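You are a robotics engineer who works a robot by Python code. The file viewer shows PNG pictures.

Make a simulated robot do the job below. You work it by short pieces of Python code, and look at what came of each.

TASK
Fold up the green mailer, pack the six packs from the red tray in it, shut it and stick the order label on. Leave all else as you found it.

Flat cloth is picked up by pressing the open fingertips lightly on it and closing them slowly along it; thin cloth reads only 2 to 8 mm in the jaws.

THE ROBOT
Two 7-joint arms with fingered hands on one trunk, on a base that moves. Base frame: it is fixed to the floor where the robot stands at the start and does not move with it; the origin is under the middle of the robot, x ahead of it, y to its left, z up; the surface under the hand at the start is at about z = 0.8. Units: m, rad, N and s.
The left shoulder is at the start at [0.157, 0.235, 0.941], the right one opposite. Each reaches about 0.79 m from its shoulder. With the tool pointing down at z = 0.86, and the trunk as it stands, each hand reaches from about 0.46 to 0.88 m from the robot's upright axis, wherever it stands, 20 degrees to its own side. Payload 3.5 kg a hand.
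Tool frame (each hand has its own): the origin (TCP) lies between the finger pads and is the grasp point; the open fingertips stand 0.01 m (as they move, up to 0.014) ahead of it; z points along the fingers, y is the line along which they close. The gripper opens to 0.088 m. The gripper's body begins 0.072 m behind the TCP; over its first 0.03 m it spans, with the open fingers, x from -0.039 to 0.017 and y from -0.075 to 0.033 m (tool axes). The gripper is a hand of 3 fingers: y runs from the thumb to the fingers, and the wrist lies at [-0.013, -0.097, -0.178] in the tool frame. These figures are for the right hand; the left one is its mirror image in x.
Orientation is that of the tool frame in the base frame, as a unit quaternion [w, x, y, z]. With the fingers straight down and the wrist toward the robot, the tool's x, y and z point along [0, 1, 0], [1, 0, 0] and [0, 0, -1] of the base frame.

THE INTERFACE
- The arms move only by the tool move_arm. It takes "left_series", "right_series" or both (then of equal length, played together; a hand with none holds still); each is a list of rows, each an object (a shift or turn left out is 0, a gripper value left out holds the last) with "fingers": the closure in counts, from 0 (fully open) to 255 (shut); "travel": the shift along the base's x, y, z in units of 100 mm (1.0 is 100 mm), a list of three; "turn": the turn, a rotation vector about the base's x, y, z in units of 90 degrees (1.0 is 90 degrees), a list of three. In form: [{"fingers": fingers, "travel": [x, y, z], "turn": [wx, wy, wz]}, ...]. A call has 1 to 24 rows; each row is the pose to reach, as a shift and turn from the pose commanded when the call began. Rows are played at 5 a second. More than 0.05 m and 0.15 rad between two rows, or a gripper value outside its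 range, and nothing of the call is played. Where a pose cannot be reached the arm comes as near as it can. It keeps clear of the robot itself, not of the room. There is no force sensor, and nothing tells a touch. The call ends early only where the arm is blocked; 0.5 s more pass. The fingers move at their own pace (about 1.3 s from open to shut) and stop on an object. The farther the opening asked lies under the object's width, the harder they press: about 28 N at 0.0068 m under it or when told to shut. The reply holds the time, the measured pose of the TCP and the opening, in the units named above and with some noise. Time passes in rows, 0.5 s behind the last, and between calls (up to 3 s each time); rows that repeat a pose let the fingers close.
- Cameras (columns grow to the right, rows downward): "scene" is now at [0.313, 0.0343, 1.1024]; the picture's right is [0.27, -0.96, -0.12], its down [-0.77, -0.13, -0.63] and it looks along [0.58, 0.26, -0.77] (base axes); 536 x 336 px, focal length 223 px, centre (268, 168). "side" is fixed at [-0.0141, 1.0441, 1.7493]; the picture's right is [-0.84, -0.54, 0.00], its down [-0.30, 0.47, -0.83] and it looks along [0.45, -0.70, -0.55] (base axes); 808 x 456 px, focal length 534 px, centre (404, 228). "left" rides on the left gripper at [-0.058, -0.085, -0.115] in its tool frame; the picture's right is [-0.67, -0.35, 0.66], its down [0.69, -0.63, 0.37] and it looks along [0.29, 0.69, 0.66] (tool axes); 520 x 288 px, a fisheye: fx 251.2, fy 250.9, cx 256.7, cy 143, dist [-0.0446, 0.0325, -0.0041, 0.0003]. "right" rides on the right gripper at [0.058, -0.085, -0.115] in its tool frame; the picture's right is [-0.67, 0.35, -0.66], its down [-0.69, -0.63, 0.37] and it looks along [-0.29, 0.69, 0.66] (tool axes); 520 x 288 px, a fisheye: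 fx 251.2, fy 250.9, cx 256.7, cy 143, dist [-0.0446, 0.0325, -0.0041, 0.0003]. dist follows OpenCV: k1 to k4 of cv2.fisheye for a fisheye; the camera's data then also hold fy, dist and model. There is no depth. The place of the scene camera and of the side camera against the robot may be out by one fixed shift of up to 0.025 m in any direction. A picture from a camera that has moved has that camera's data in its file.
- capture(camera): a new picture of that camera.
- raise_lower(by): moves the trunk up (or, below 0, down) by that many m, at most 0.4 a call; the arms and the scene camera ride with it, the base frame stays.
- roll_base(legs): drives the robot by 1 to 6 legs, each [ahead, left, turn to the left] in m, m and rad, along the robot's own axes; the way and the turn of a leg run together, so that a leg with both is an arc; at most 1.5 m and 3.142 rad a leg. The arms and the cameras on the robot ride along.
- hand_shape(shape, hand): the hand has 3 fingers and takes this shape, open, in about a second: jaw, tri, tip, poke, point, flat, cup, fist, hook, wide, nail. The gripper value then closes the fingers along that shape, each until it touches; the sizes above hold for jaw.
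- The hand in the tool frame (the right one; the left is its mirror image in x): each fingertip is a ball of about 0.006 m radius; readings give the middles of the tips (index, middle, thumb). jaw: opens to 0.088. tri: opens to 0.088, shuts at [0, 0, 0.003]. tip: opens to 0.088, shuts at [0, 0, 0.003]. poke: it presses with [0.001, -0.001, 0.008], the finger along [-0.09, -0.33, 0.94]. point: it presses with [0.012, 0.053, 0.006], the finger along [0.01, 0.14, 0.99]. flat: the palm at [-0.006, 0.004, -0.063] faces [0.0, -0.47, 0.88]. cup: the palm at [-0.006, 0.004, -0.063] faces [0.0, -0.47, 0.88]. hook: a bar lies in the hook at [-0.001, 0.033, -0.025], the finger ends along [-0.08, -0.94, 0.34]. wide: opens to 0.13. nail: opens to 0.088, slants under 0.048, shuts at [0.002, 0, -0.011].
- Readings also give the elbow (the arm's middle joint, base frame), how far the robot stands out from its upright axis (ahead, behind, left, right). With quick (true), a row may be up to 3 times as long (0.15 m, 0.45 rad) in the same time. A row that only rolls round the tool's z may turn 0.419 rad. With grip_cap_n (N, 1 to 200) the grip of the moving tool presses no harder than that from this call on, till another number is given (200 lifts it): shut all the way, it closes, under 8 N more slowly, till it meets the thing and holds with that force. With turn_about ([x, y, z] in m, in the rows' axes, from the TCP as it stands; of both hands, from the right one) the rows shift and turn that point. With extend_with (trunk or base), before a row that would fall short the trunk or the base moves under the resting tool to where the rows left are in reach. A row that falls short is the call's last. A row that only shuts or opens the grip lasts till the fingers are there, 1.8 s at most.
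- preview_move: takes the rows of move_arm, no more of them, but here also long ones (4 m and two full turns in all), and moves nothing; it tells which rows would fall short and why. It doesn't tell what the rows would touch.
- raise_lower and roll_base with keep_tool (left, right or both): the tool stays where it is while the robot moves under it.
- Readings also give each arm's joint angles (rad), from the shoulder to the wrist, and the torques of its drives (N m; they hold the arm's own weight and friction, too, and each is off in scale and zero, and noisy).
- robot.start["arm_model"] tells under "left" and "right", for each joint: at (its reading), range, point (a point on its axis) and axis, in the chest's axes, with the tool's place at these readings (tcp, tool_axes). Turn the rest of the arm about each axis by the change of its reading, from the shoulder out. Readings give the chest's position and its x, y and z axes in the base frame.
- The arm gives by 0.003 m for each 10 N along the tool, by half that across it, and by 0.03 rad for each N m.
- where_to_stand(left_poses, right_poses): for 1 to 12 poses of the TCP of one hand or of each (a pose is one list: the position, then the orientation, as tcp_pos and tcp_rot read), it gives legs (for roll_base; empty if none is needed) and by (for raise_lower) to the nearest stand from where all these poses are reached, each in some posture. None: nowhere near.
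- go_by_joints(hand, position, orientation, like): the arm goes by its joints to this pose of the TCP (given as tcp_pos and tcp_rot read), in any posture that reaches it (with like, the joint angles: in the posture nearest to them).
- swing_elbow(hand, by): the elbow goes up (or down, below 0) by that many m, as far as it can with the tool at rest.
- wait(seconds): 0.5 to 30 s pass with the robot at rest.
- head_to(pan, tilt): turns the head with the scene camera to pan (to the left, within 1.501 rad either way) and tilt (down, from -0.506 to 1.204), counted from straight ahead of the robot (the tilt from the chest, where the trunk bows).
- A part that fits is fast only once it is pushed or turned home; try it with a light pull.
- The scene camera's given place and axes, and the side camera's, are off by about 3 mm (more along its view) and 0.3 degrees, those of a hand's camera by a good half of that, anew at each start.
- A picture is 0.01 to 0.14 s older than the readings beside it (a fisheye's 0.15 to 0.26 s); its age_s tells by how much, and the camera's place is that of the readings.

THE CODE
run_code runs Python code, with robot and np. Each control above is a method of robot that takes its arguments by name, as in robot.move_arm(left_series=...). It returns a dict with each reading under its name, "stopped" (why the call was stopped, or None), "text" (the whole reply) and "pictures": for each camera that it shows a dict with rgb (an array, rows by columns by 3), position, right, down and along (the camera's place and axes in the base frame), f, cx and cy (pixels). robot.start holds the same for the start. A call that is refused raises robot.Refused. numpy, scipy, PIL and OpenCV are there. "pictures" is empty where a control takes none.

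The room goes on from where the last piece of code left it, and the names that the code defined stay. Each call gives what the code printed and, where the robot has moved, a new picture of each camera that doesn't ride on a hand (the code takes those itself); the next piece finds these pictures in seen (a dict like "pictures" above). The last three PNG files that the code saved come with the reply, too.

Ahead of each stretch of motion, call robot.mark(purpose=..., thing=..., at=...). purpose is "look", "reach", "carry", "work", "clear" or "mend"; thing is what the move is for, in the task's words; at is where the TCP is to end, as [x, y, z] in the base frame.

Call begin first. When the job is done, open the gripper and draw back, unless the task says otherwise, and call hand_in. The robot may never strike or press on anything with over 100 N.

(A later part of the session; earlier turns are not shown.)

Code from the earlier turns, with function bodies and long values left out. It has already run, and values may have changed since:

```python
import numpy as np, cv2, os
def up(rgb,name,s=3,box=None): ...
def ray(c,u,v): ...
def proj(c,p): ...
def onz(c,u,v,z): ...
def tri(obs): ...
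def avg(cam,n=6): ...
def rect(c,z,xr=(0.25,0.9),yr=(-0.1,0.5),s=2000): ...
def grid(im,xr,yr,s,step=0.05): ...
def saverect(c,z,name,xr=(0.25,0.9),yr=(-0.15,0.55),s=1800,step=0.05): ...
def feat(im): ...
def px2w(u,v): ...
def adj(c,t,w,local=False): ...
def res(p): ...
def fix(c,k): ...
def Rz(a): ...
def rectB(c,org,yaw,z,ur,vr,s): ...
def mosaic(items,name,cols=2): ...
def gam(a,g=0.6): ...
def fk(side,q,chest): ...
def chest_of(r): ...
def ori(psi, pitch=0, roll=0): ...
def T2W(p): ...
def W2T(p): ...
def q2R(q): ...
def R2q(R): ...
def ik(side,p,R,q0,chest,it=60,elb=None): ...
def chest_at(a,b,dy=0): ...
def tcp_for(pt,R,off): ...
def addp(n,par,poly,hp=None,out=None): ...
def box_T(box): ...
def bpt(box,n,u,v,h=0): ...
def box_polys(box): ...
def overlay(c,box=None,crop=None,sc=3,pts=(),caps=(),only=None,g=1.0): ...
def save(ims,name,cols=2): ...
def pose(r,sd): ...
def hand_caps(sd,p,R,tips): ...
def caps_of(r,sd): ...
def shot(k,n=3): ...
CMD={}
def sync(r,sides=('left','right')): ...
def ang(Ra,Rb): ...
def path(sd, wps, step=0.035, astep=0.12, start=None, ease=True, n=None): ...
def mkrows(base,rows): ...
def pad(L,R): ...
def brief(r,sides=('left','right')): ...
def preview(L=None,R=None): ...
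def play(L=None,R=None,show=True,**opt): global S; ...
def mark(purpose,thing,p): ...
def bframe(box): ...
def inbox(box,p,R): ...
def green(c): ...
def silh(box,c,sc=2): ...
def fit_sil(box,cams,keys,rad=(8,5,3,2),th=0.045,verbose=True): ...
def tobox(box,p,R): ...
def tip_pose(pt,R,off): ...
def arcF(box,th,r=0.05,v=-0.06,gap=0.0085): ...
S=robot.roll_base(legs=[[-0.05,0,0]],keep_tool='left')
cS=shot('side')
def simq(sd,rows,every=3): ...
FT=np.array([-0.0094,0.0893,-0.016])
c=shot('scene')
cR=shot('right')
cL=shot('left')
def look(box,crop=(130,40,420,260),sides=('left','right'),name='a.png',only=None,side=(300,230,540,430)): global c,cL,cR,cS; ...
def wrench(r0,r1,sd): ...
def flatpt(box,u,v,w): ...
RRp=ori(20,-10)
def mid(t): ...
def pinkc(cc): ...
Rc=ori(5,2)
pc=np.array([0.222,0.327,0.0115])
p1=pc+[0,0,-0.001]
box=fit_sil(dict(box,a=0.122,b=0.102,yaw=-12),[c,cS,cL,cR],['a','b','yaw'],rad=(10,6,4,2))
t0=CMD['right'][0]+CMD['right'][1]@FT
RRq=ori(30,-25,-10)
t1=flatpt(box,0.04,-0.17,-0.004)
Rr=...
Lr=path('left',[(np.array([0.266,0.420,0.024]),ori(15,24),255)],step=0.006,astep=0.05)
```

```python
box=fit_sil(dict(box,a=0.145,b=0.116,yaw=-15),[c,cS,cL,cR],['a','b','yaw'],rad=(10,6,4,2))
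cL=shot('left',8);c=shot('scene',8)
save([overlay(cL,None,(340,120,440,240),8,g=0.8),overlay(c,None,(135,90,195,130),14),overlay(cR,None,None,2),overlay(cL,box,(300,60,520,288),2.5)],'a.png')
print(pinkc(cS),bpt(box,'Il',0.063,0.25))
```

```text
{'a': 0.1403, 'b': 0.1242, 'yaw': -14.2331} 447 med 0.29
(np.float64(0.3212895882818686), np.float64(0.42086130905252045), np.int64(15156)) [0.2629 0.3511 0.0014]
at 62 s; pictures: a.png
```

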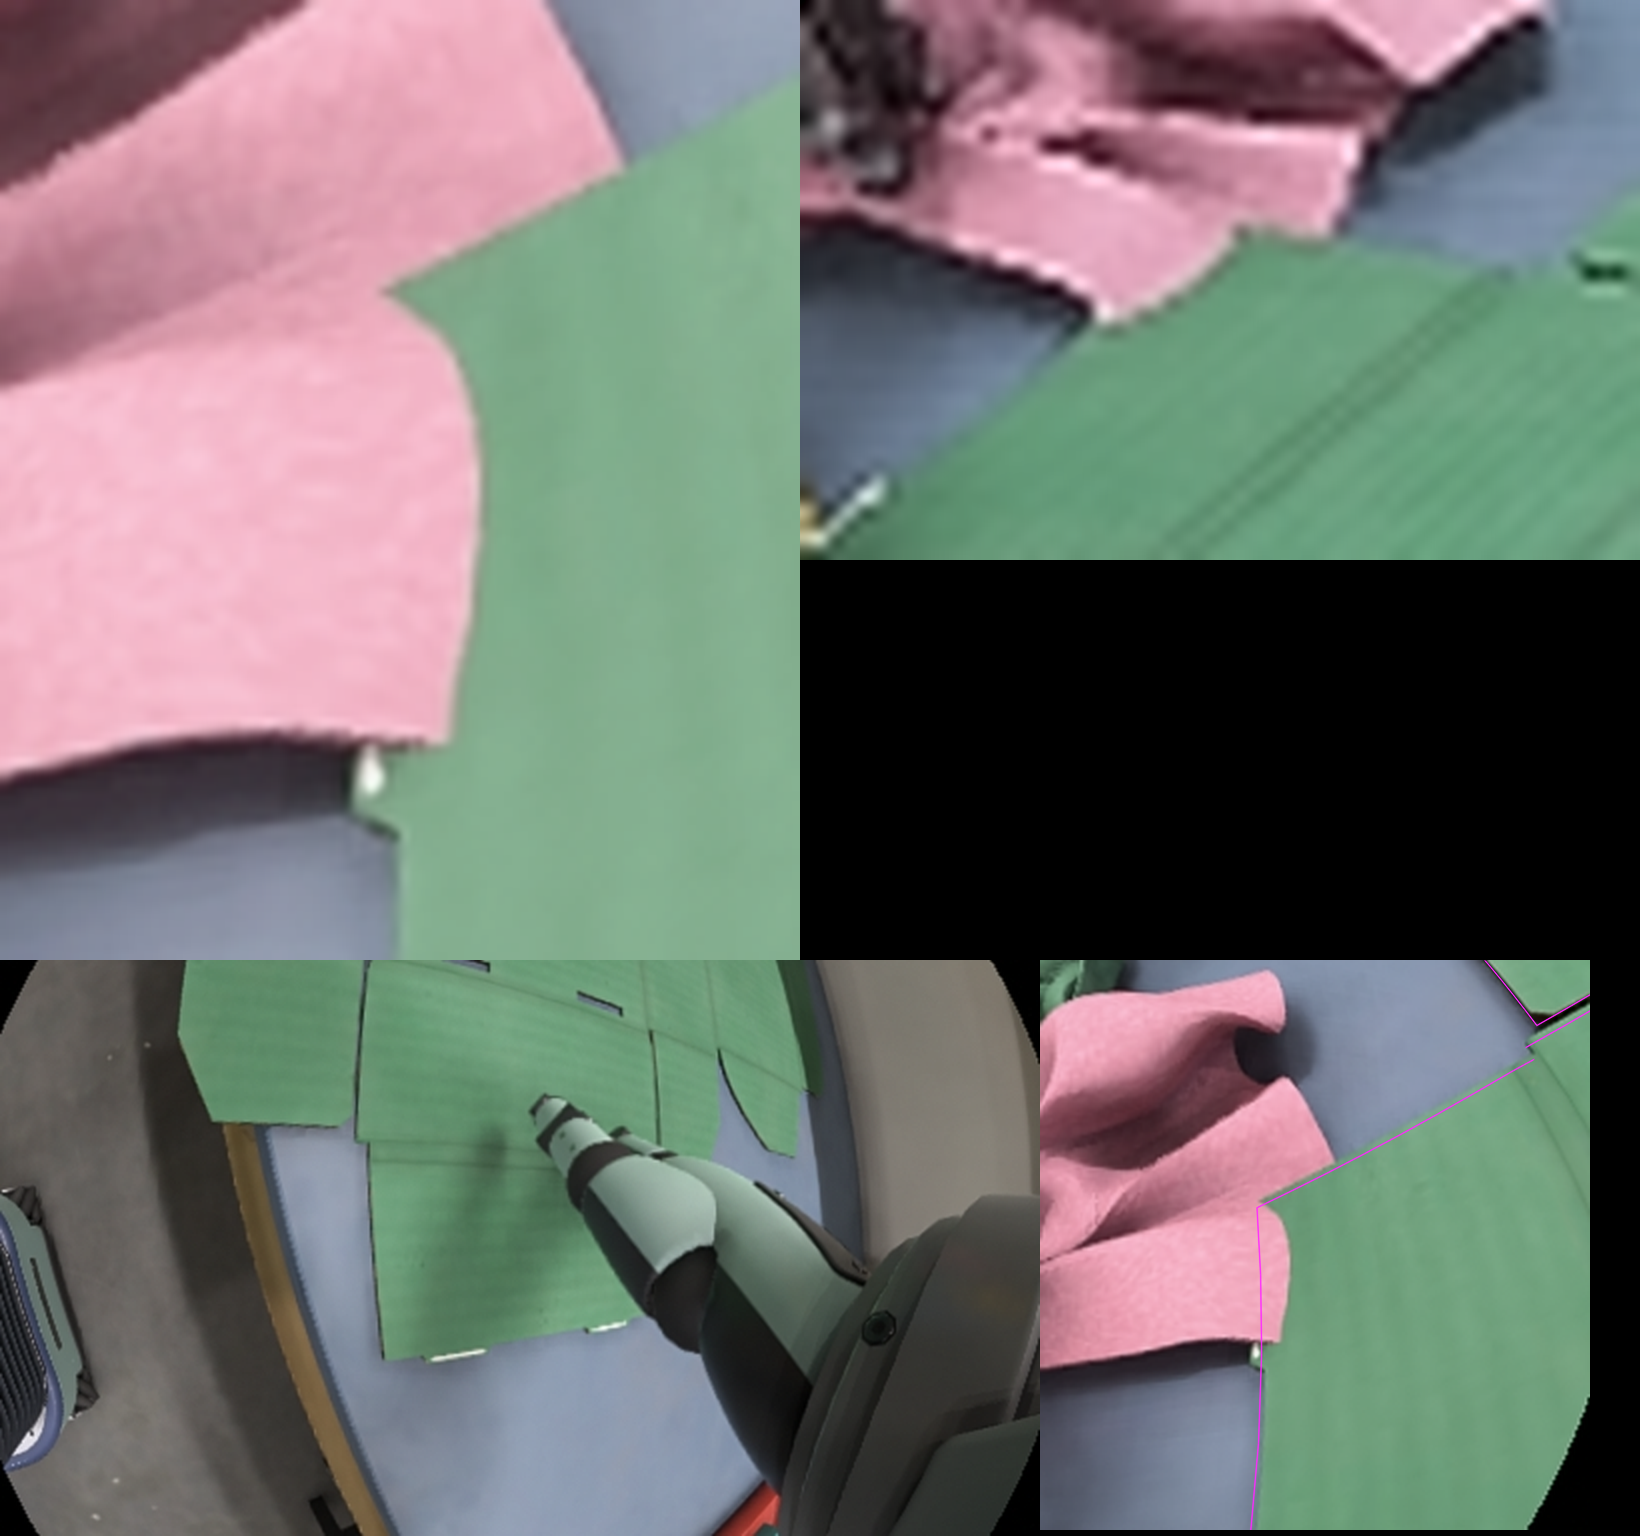

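```python
Rc=ori(15,24)
Lr=path('left',[(np.array([0.268,0.411,0.042]),Rc),(np.array([0.272,0.392,0.066]),Rc),(np.array([0.275,0.375,0.088]),Rc)],step=0.008)
mark('mend','pink cloth caught on the mailer',Lr[-1][0])
play(L=Lr)
look(box,crop=(60,30,260,160),sides=('left',),side=(260,300,420,420))
```

```text
t 65.7 stopped None
left p [0.2753 0.3749 0.0903] err [ 0.3 -0.1  2.3] rot [ 0.2 -0.2  0.1] w 0.0 jaw elb [-0.173  0.359  0.178]
   tips [[0.2786, 0.3707, 0.0878], [0.2777, 0.3864, 0.0867], [0.2673, 0.3753, 0.0825]] loc [[-0.005, 0.0009, 0.0031], [0.0104, 0.0033, 0.0055], [0.0024, -0.0102, 0.004]]
   q [1.778, 1.264, -1.108, 1.014, 1.264, -0.895, 0.874] tq [13.7, 5.43, 5.0, -0.25, -0.17, 0.44, 0.06]
EXTRA ["left joints allow a turn about the tool's z of: [0.698, -1.047]"]
at 67 s; pictures: scene, side, a.png
```

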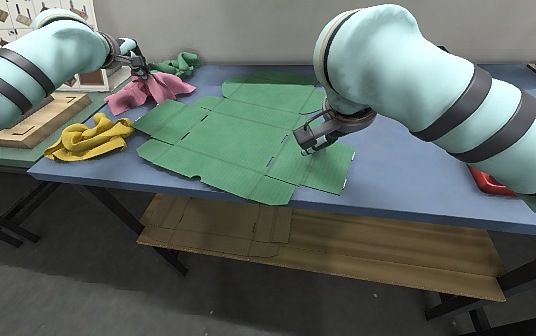

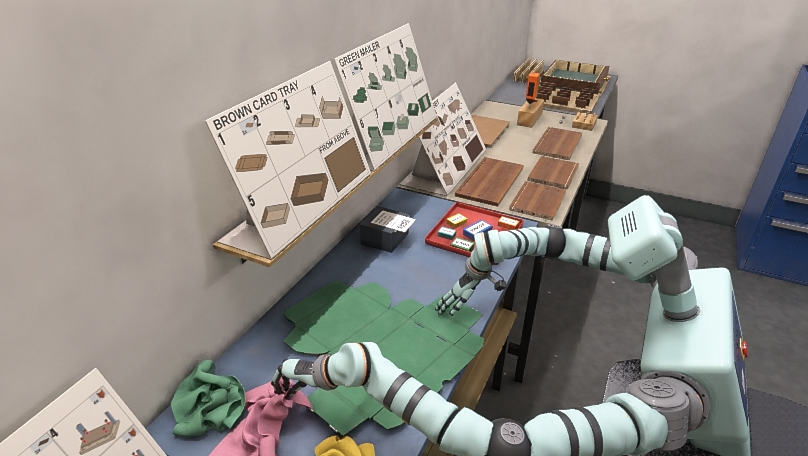

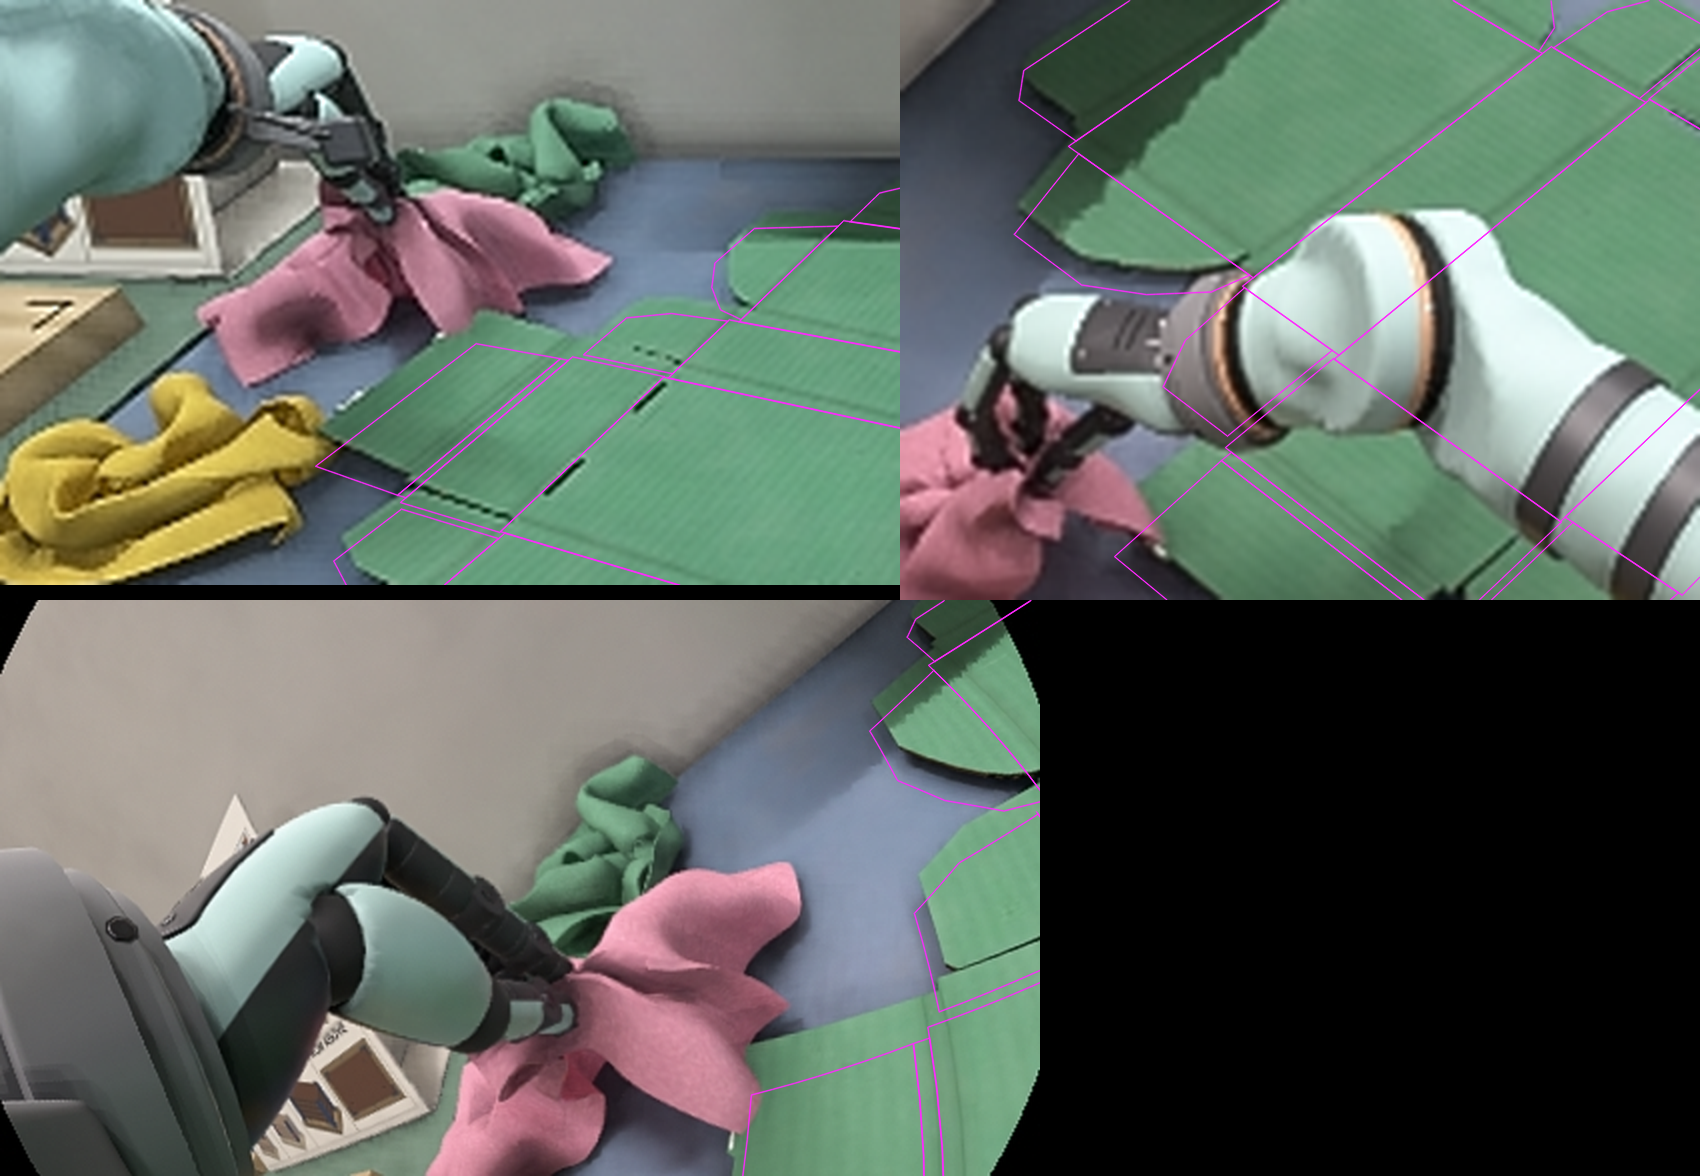

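```python
cL=shot('left',8);c=shot('scene',8);cS=shot('side',8)
save([overlay(cL,None,(330,180,430,288),7,g=0.8),overlay(c,None,(135,80,195,125),14),overlay(cS,None,(285,380,335,425),15)],'a.png')
```

```text
at 67 s; pictures: a.png
```

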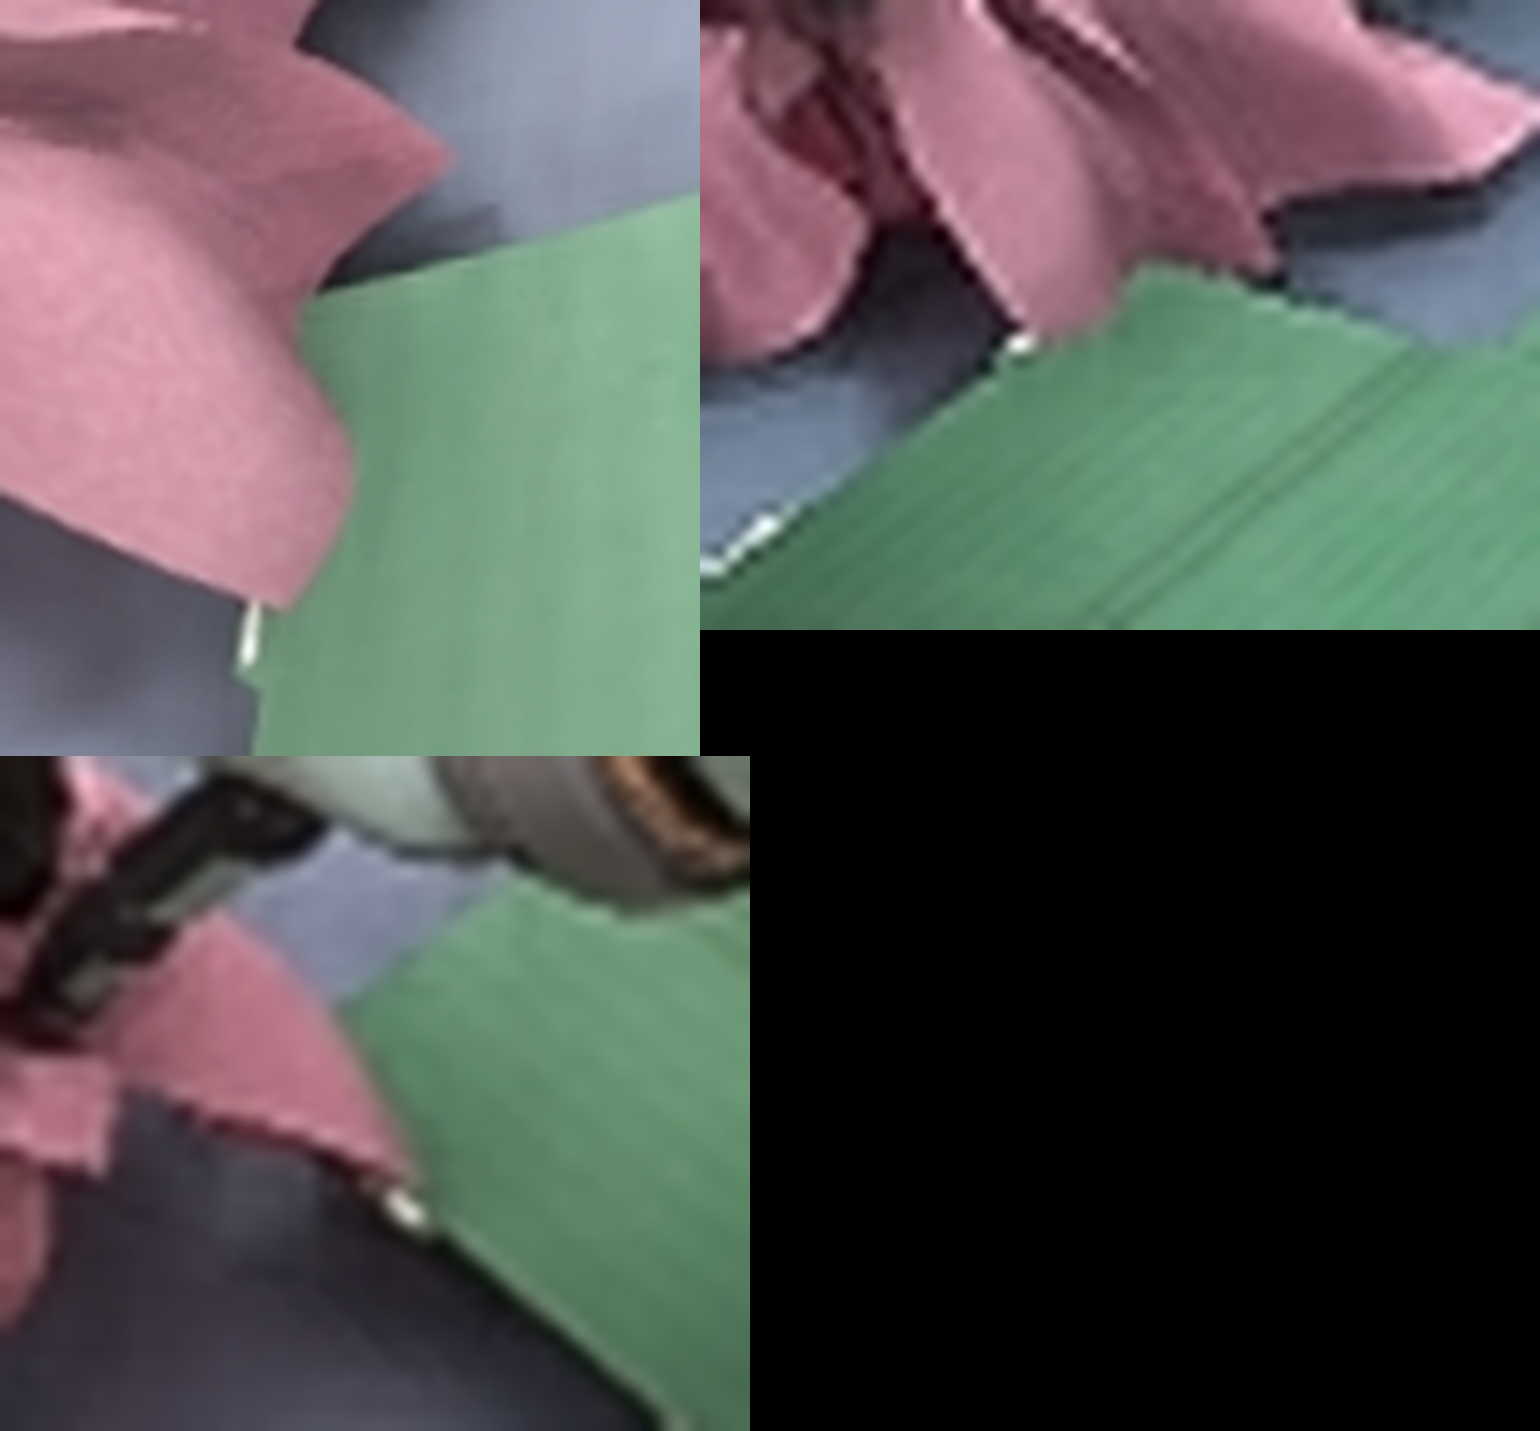

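```python
p0_,R0_=CMD['right']
pJ,RJ=inbox(box,[0.045,-0.085,0.05],ori(85,1.5))
mark('mend','green mailer',pJ-[0,0,0.05])
Rr=path('right',[(p0_+[0.003,0.002,0.02],R0_),(pJ,RJ)],step=0.02)
preview(R=Rr+[(pJ-[0,0,0.05],RJ,0)]);simq('right',Rr+[(pJ-[0,0,0.05],RJ,0)])
play(R=Rr,show=False)
S=robot.hand_shape(shape='jaw',hand='right');brief(S)
look(box,crop=(60,30,400,220),sides=('left','right'),side=(260,260,500,440))
```

```text
PREVIEW 12 every row is in reach
right fingertips at the last pose, as now bent (base frame): [[0.523, 0.3, 0.825], [0.543, 0.304, 0.821], [0.491, 0.272, 0.843]]
0 [ 0.049 -0.105  0.027] 0.0 [ 1.99  0.65 -1.13  1.44  2.06 -2.09  1.36] [[-0.094, -0.347, 0.176], [0.027, -0.092, 0.228]]
3 [ 0.066 -0.089  0.045] 0.0 [ 1.99  0.67 -1.1   1.41  1.99 -1.88  1.04] [[-0.095, -0.354, 0.181], [0.036, -0.106, 0.244]]
6 [ 0.102 -0.045  0.05 ] 0.0 [ 1.93  0.55 -0.93  1.21  1.88 -1.7   0.6 ] [[-0.091, -0.326, 0.154], [0.07, -0.104, 0.241]]
9 [0.155 0.02  0.051] 0.0 [ 2.01  0.23 -0.69  0.56  1.8  -1.54 -0.08] [[-0.102, -0.229, 0.161], [0.131, -0.075, 0.229]]
11 [0.163 0.031 0.001] 0.0 [ 1.98  0.14 -0.61  0.4   1.72 -1.44 -0.28] [[-0.109, -0.207, 0.145], [0.141, -0.069, 0.177]]
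t 71.2 stopped None
left p [0.2753 0.3738 0.09  ] err [ 0.3 -1.2  2. ] rot [ 0.1 -0.1  0.1] w 0.0 jaw elb [-0.171  0.361  0.177]
   tips [[0.2786, 0.3696, 0.0875], [0.2777, 0.3852, 0.0863], [0.2673, 0.3742, 0.0822]] loc [[-0.005, 0.0009, 0.0031], [0.0104, 0.0033, 0.0055], [0.0024, -0.0102, 0.004]]
   q [1.782, 1.269, -1.107, 1.023, 1.264, -0.901, 0.88] tq [14.05, 5.36, 4.78, 0.09, -0.21, 0.35, 0.08]
right p [0.1649 0.0342 0.0522] err [1.9 3.4 0.8] rot [ 0.   0.2 -0.2] w 0.0826 jaw elb [-0.109 -0.2    0.169]
   tips [[0.1768, 0.0832, 0.0525], [0.191, 0.0791, 0.0503], [0.1417, -0.0031, 0.0485]] loc [[0.0051, 0.0502, 0.001], [-0.0096, 0.051, 0.0032], [0.0095, -0.043, 0.0026]]
   q [2.059, 0.105, -0.305, 0.384, 1.506, -1.602, -0.197] tq [16.68, 5.04, 1.08, 3.5, 0.23, 0.17, 0.03]
at 75 s; pictures: scene, side, a.png
```

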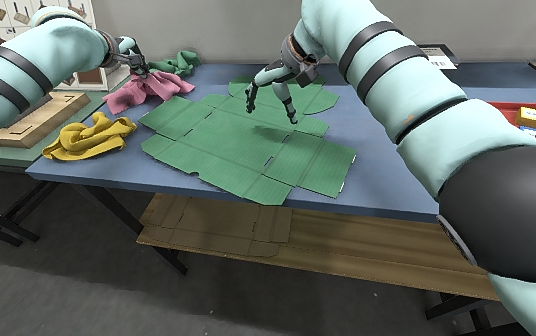

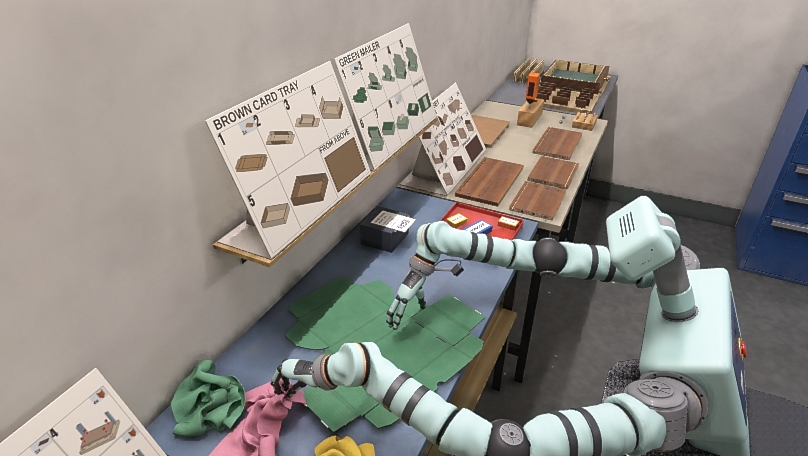

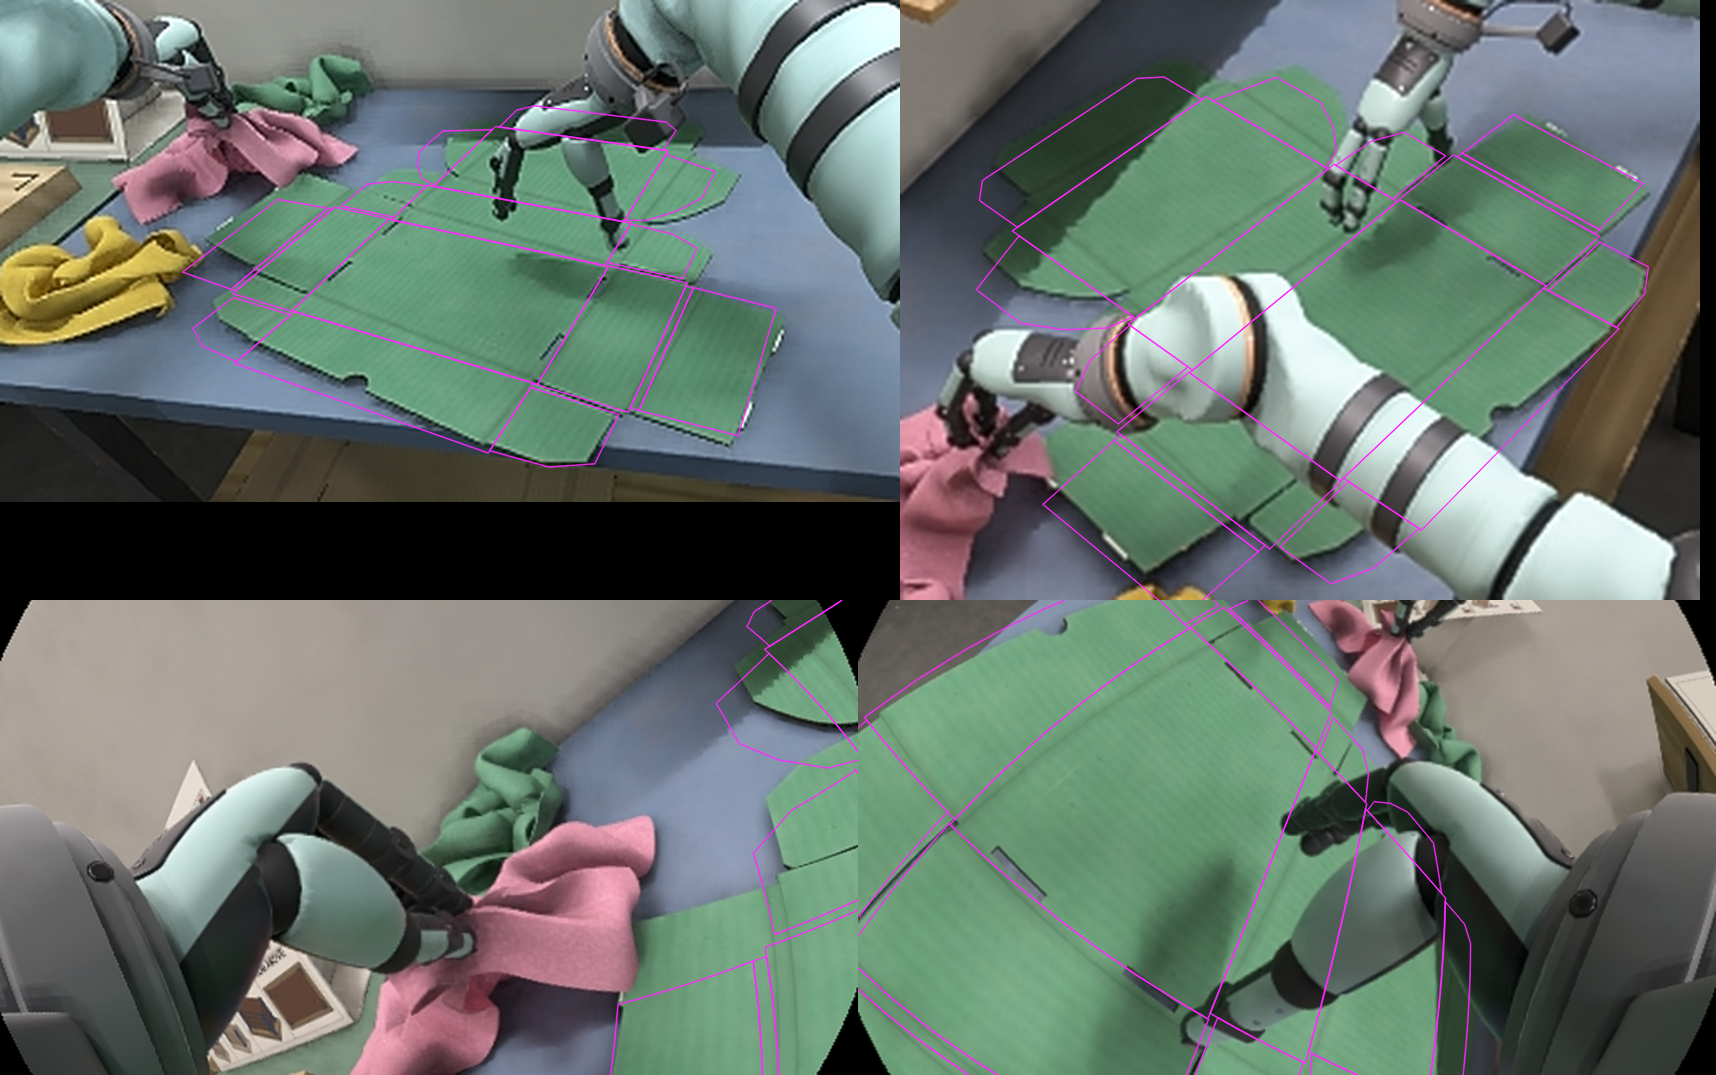

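```python
bq=dict(box,a=0.150,b=0.112,yaw=-18)
pJ,RJ=inbox(bq,[0.022,-0.085,-0.002],ori(82,1.2))
Rr=path('right',[(pJ+[0,0,0.02],RJ),(pJ,RJ,0,0.005)],step=0.015)
Rc=ori(22,30)
Lr=path('left',[(np.array([0.280,0.392,0.055]),ori(18,27)),(np.array([0.285,0.405,0.032]),Rc)],n=len(Rr))
L2=path('left',[(np.array([0.290,0.436,0.030]),Rc)],step=0.005,start=Lr[-1])
preview(L=Lr+L2,R=Rr)
mark('mend','pink cloth caught on the mailer',L2[-1][0])
play(L=Lr,R=Rr);Sa=S
play(L=L2);brief(S,['right']);print(wrench(Sa,S,'left'))
look(bq,crop=(60,30,400,220),sides=('left','right'),side=(260,260,500,440))
```

```text
PREVIEW 16 every row is in reach
left fingertips at the last pose, as now bent (base frame): [[0.599, 0.632, 0.83], [0.594, 0.647, 0.829], [0.588, 0.634, 0.824]]
right fingertips at the last pose, as now bent (base frame): [[0.509, 0.259, 0.799], [0.522, 0.255, 0.798], [0.481, 0.164, 0.798]]
t 80.2 stopped None
left p [0.2818 0.4027 0.034 ] err [-3.2 -2.3  2. ] rot [-0.3 -0.1  0.1] w 0.0 jaw elb [-0.172  0.362  0.144]
   tips [[0.2858, 0.3989, 0.0318], [0.283, 0.4144, 0.0308], [0.2745, 0.4023, 0.0254]] loc [[-0.005, 0.0009, 0.0031], [0.0104, 0.0033, 0.0055], [0.0024, -0.0102, 0.004]]
   q [1.639, 1.23, -1.105, 1.005, 0.895, -0.766, 1.189] tq [14.32, 7.11, 4.53, -0.15, -0.28, 0.12, 0.04]
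right p [0.1423 0.0255 0.01  ] err [-2.4  1.2 10.6] rot [ 0.3 -0.6  0.1] w 0.0803 jaw elb [-0.105 -0.236  0.08 ]
   tips [[0.1591, 0.0715, 0.0102], [0.1735, 0.0669, 0.0097], [0.1206, -0.0208, 0.0066]] loc [[0.005, 0.0487, 0.0012], [-0.01, 0.0508, 0.0019], [-0.0007, -0.0512, 0.0019]]
   q [1.761, 0.162, -0.384, 0.906, 1.412, -1.66, 0.15] tq [4.0, -0.02, -2.08, -1.93, -0.28, -1.89, -0.01]
EXTRA ["left joints allow a turn about the tool's z of: [0.175, -1.047]", "right joints allow a turn about the tool's z of: [1.571, -0.349]"]
t 82.5 stopped None
left p [0.2886 0.435  0.0325] err [-1.4 -1.   2.5] rot [-0.4  0.   0.1] w 0.0 jaw elb [-0.17   0.356  0.142]
   tips [[0.2922, 0.4304, 0.0298], [0.2884, 0.4451, 0.0301], [0.2819, 0.4322, 0.0242]] loc [[-0.0056, 0.0, 0.0032], [0.0094, 0.002, 0.0038], [0.0, -0.0104, 0.0036]]
   q [1.651, 1.204, -1.108, 0.846, 0.988, -0.654, 1.0] tq [14.04, 8.66, 4.06, -0.7, -0.57, -0.04, 0.02]
EXTRA ["left joints allow a turn about the tool's z of: [0.0, -0.873]"]
t 82.5 stopped None
right p [0.142  0.0274 0.0115] err [-2.7  3.  12.1] rot [-0.1 -0.3  0.3] w 0.076 jaw elb [-0.107 -0.234  0.082]
   tips [[0.1586, 0.0734, 0.0113], [0.172, 0.0688, 0.0098], [0.1196, -0.0148, 0.0093]] loc [[0.005, 0.0487, 0.0012], [-0.0091, 0.0503, 0.0028], [0.0019, -0.0477, 0.0012]]
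   q [1.772, 0.159, -0.384, 0.892, 1.419, -1.669, 0.148] tq [3.49, 2.56, -2.09, -2.94, -0.91, -2.53, -0.01]
EXTRA ["left joints allow a turn about the tool's z of: [0.0, -0.873]"]
[ 3.  -1.  -0.6]
at 87 s; pictures: scene, side, a.png
```

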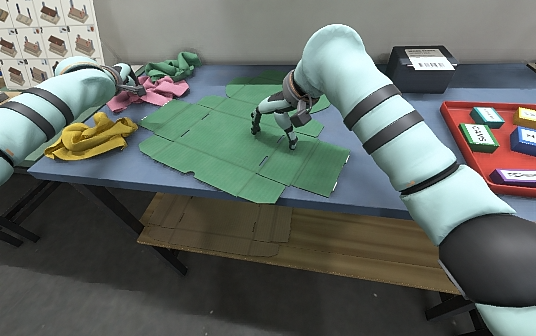

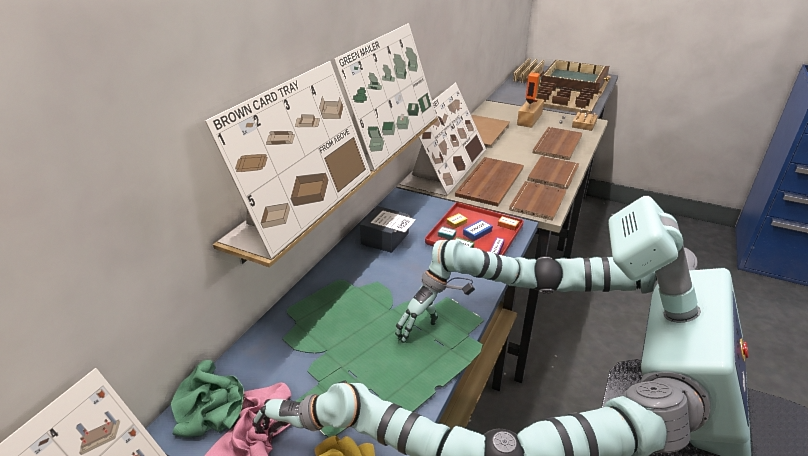

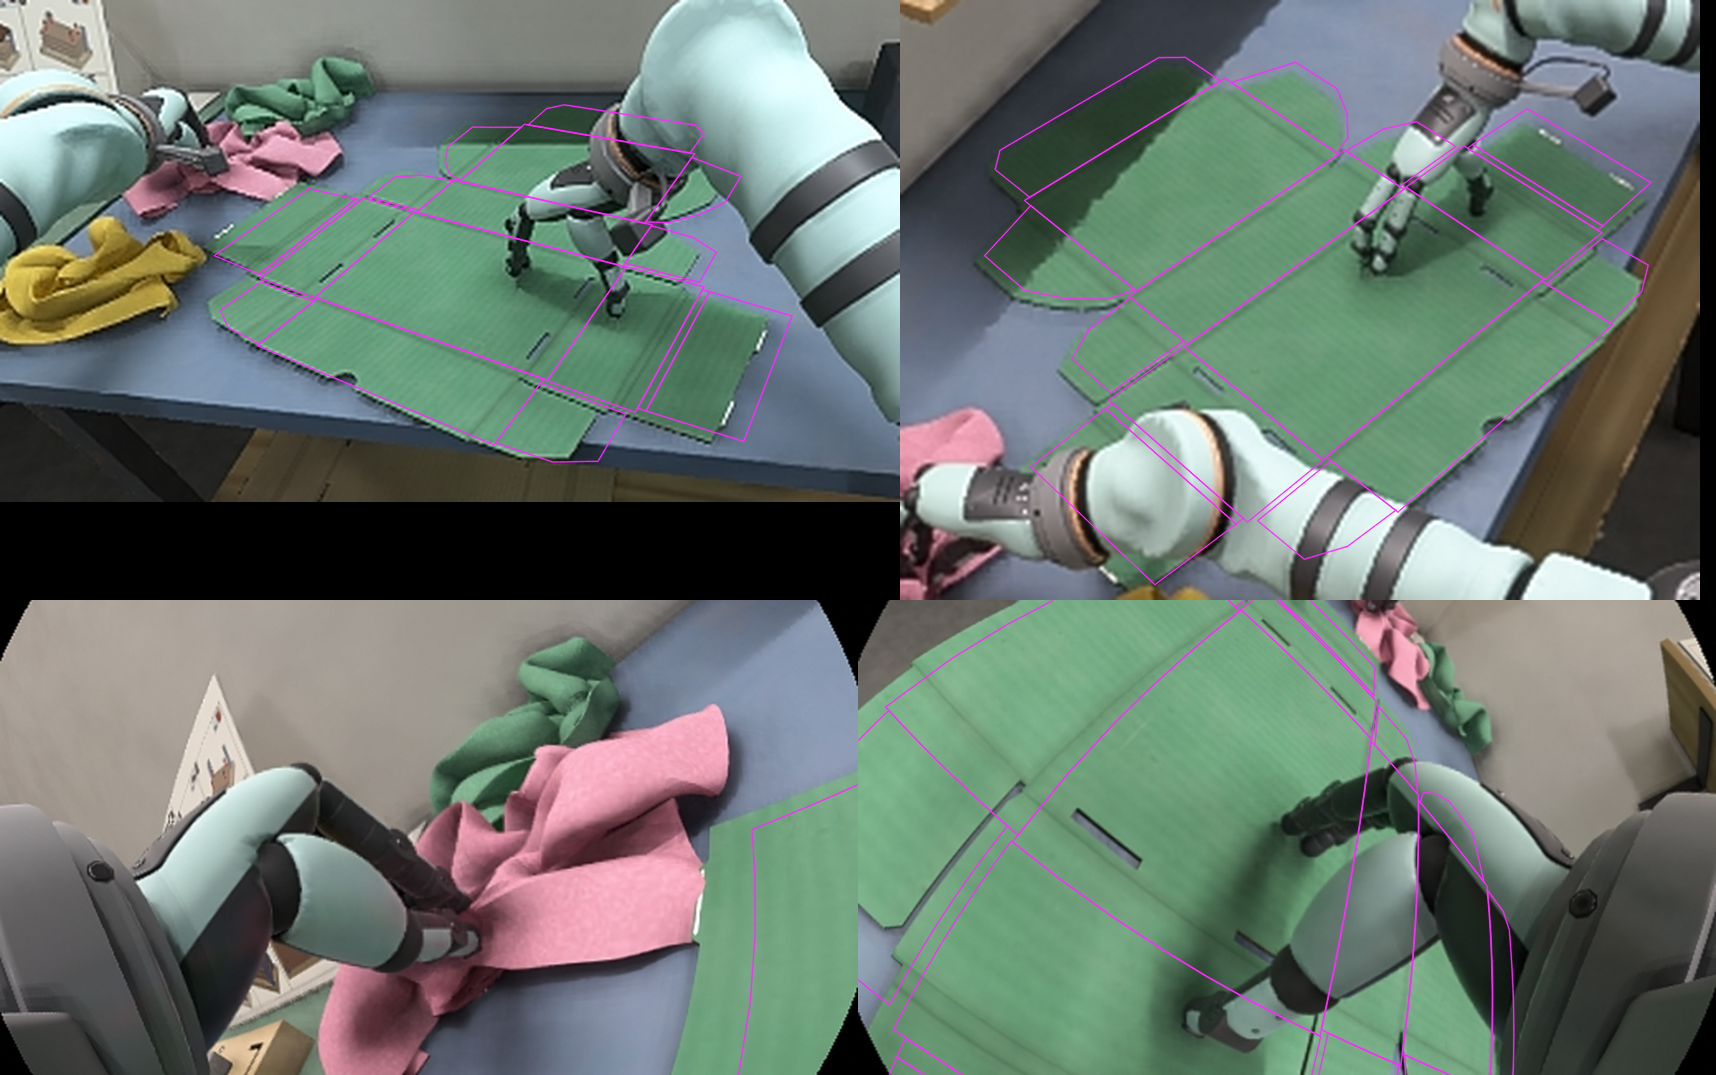

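```python
box=fit_sil(dict(bq,a=0.151,b=0.125,yaw=-17.5),[c,cS,cL,cR],['a','b','yaw'],rad=(8,6,4,2))
cL=shot('left',10);c=shot('scene',8)
save([overlay(cL,None,(385,125,455,225),10,g=0.8),overlay(c,None,(135,85,185,125),16)],'a.png')
print(bpt(box,'Il',0.035,0.254))
```

```text
{'a': 0.1508, 'b': 0.1283, 'yaw': -19.3992} 402 med 0.32
[0.2682 0.3562 0.0014]
at 95 s; pictures: a.png
```

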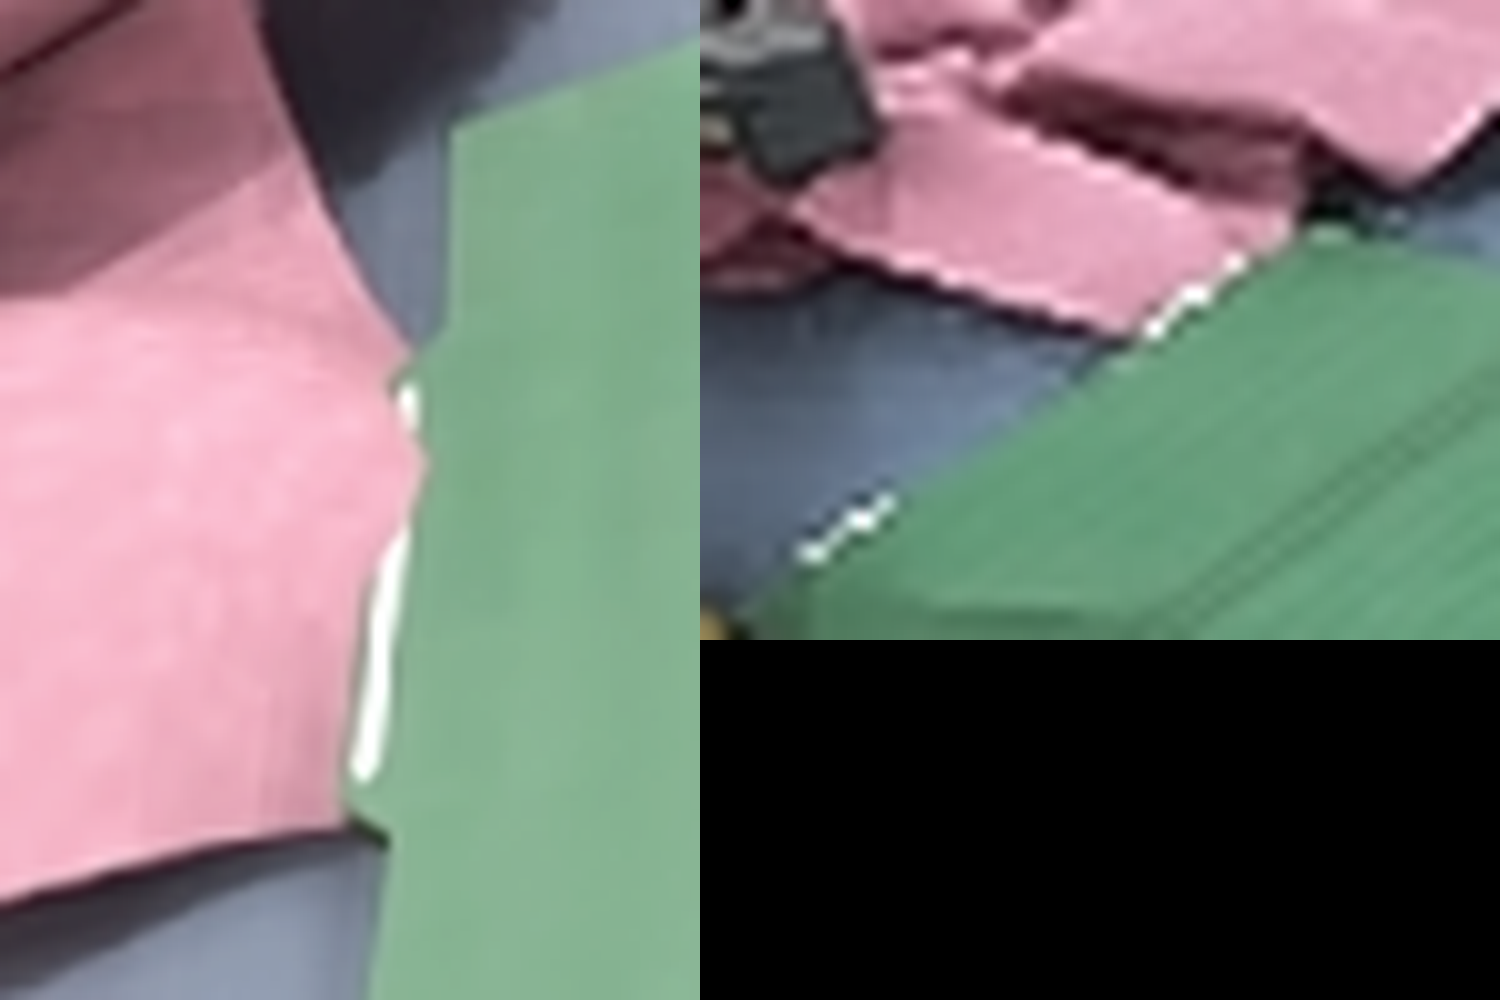

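```python
L2=path('left',[(np.array([0.298,0.455,0.030]),ori(24,32))],step=0.005)
preview(L=L2)
mark('mend','pink cloth caught on the mailer',L2[-1][0])
play(L=L2);brief(S,['right']);print(wrench(Sa,S,'left'))
cL=shot('left',2);c=shot('scene',2)
save([overlay(cL,None,(260,30,520,288),3,g=0.8),overlay(c,box,(90,60,230,160),6)],'a.png')
```

```text
PREVIEW 6 every row is in reach
left fingertips at the last pose, as now bent (base frame): [[0.605, 0.652, 0.83], [0.599, 0.666, 0.83], [0.595, 0.652, 0.824]]
t 99.4 stopped None
left p [0.2962 0.4541 0.0325] err [-1.8 -0.9  2.5] rot [-0.1 -0.4  0.1] w 0.0 jaw elb [-0.159  0.344  0.136]
   tips [[0.301, 0.4509, 0.03], [0.2957, 0.4642, 0.0303], [0.2903, 0.4512, 0.0237]] loc [[-0.0049, 0.0013, 0.0038], [0.0094, 0.002, 0.0038], [-0.0002, -0.0102, 0.0039]]
   q [1.66, 1.148, -1.108, 0.714, 0.934, -0.578, 0.976] tq [14.19, 6.95, 3.75, 0.14, -0.13, 0.31, 0.07]
EXTRA ["left joints allow a turn about the tool's z of: [0.0, -0.698]"]
t 99.4 stopped None
right p [0.1414 0.0265 0.0102] err [-3.3  2.2 10.8] rot [ 0.4 -0.6  0.3] w 0.0761 jaw elb [-0.105 -0.235  0.084]
   tips [[0.158, 0.0726, 0.0105], [0.1714, 0.0679, 0.0091], [0.12, -0.0153, 0.0086]] loc [[0.005, 0.0487, 0.0012], [-0.0091, 0.0503, 0.0028], [0.0011, -0.047, 0.0001]]
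   q [1.763, 0.161, -0.382, 0.906, 1.417, -1.665, 0.15] tq [3.65, 4.35, -1.9, -2.39, -1.36, -2.19, -0.2]
EXTRA ["left joints allow a turn about the tool's z of: [0.0, -0.698]"]
[1.5 0.8 0.3]
at 101 s; pictures: scene, side, a.png
```

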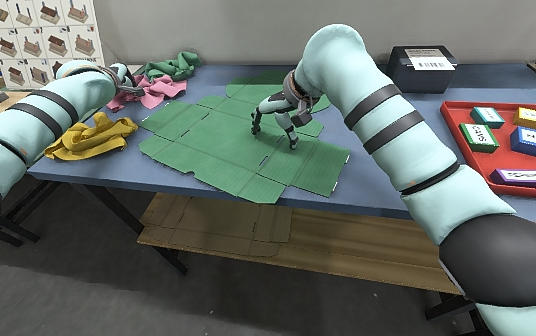

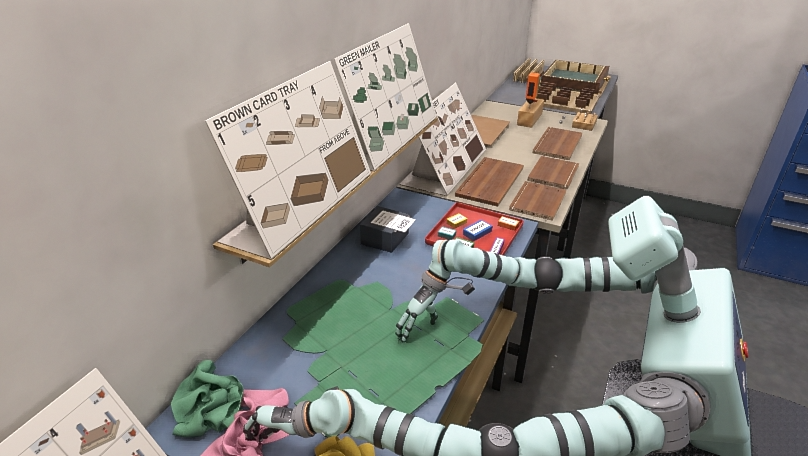

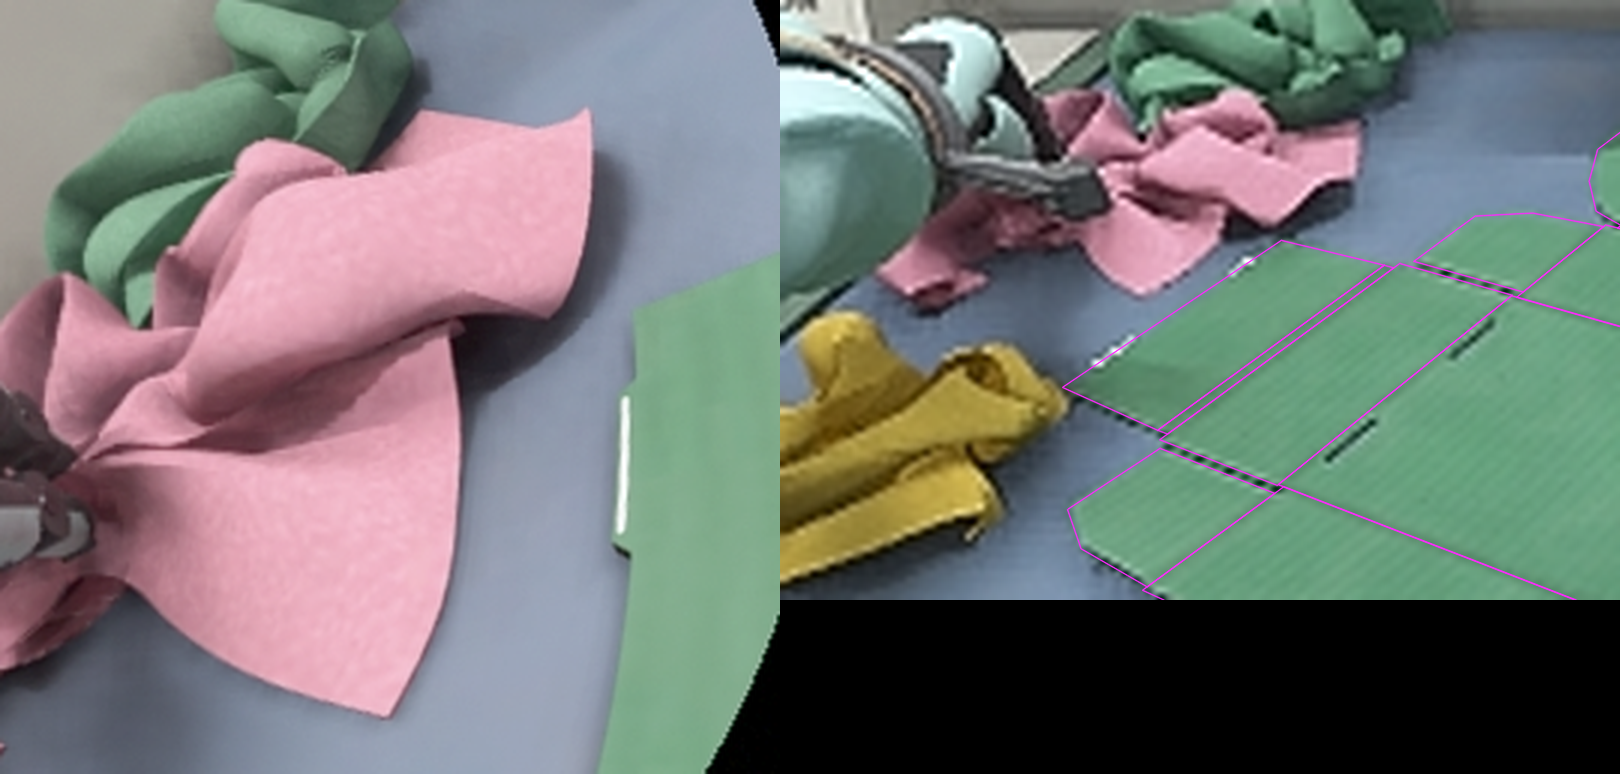

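```python
box=fit_sil(box,[c,cL],['a','b','yaw'],rad=(4,2))
JM=np.array([-0.002,0.0496,0.0026])   # middle of the two fingertips, right jaw
Rs0=ori(90+box['yaw'],-5)
s0=flatpt(box,-0.0365,-0.097,0.0045);s1=flatpt(box,-0.0365,-0.110,0.0045)
s2=s1+0.108*np.array([np.cos(np.radians(262)),np.sin(np.radians(262)),0])
p0_,R0_=CMD['right']
Rr=path('right',[(p0_+[-0.003,0,0.022],R0_,0,0.012),tip_pose(s0+[0.003,0.003,0.02],Rs0,JM),tip_pose(s0,Rs0,JM)+(0,0.006)],step=0.025)
R2=path('right',[tip_pose(s1,Rs0,JM)+(0,0.005),tip_pose(s2,ori(86,-5),JM)],step=0.012,start=Rr[-1])
mark('mend','green mailer',R2[-1][0])
play(R=Rr+R2)
bq=dict(box,a=0.110,b=0.034,yaw=-4)
look(bq,crop=(60,30,400,220),sides=('right',),side=(260,260,500,440))
```

```text
{'a': 0.1507, 'b': 0.1276, 'yaw': -19.3065} 191 med 0.22
t 106.5 stopped None
right p [ 0.0572 -0.1165  0.0152] err [-2.2  3.4  3.8] rot [ 0.6 -0.4  0.3] w 0.0858 jaw elb [-0.112 -0.371  0.046]
   tips [[0.0554, -0.0679, 0.0103], [0.0703, -0.0669, 0.0086], [0.0536, -0.1663, 0.0183]] loc [[0.005, 0.0487, 0.0012], [-0.0098, 0.0507, 0.0028], [0.0003, -0.05, 0.0007]]
   q [1.518, 0.541, -0.4, 1.499, 2.07, -2.149, 0.246] tq [11.79, 4.33, 1.91, 1.06, -0.2, -0.78, 0.01]
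EXTRA ["right joints allow a turn about the tool's z of: [2.793, -0.873]"]
at 107 s; pictures: scene, side, a.png
```

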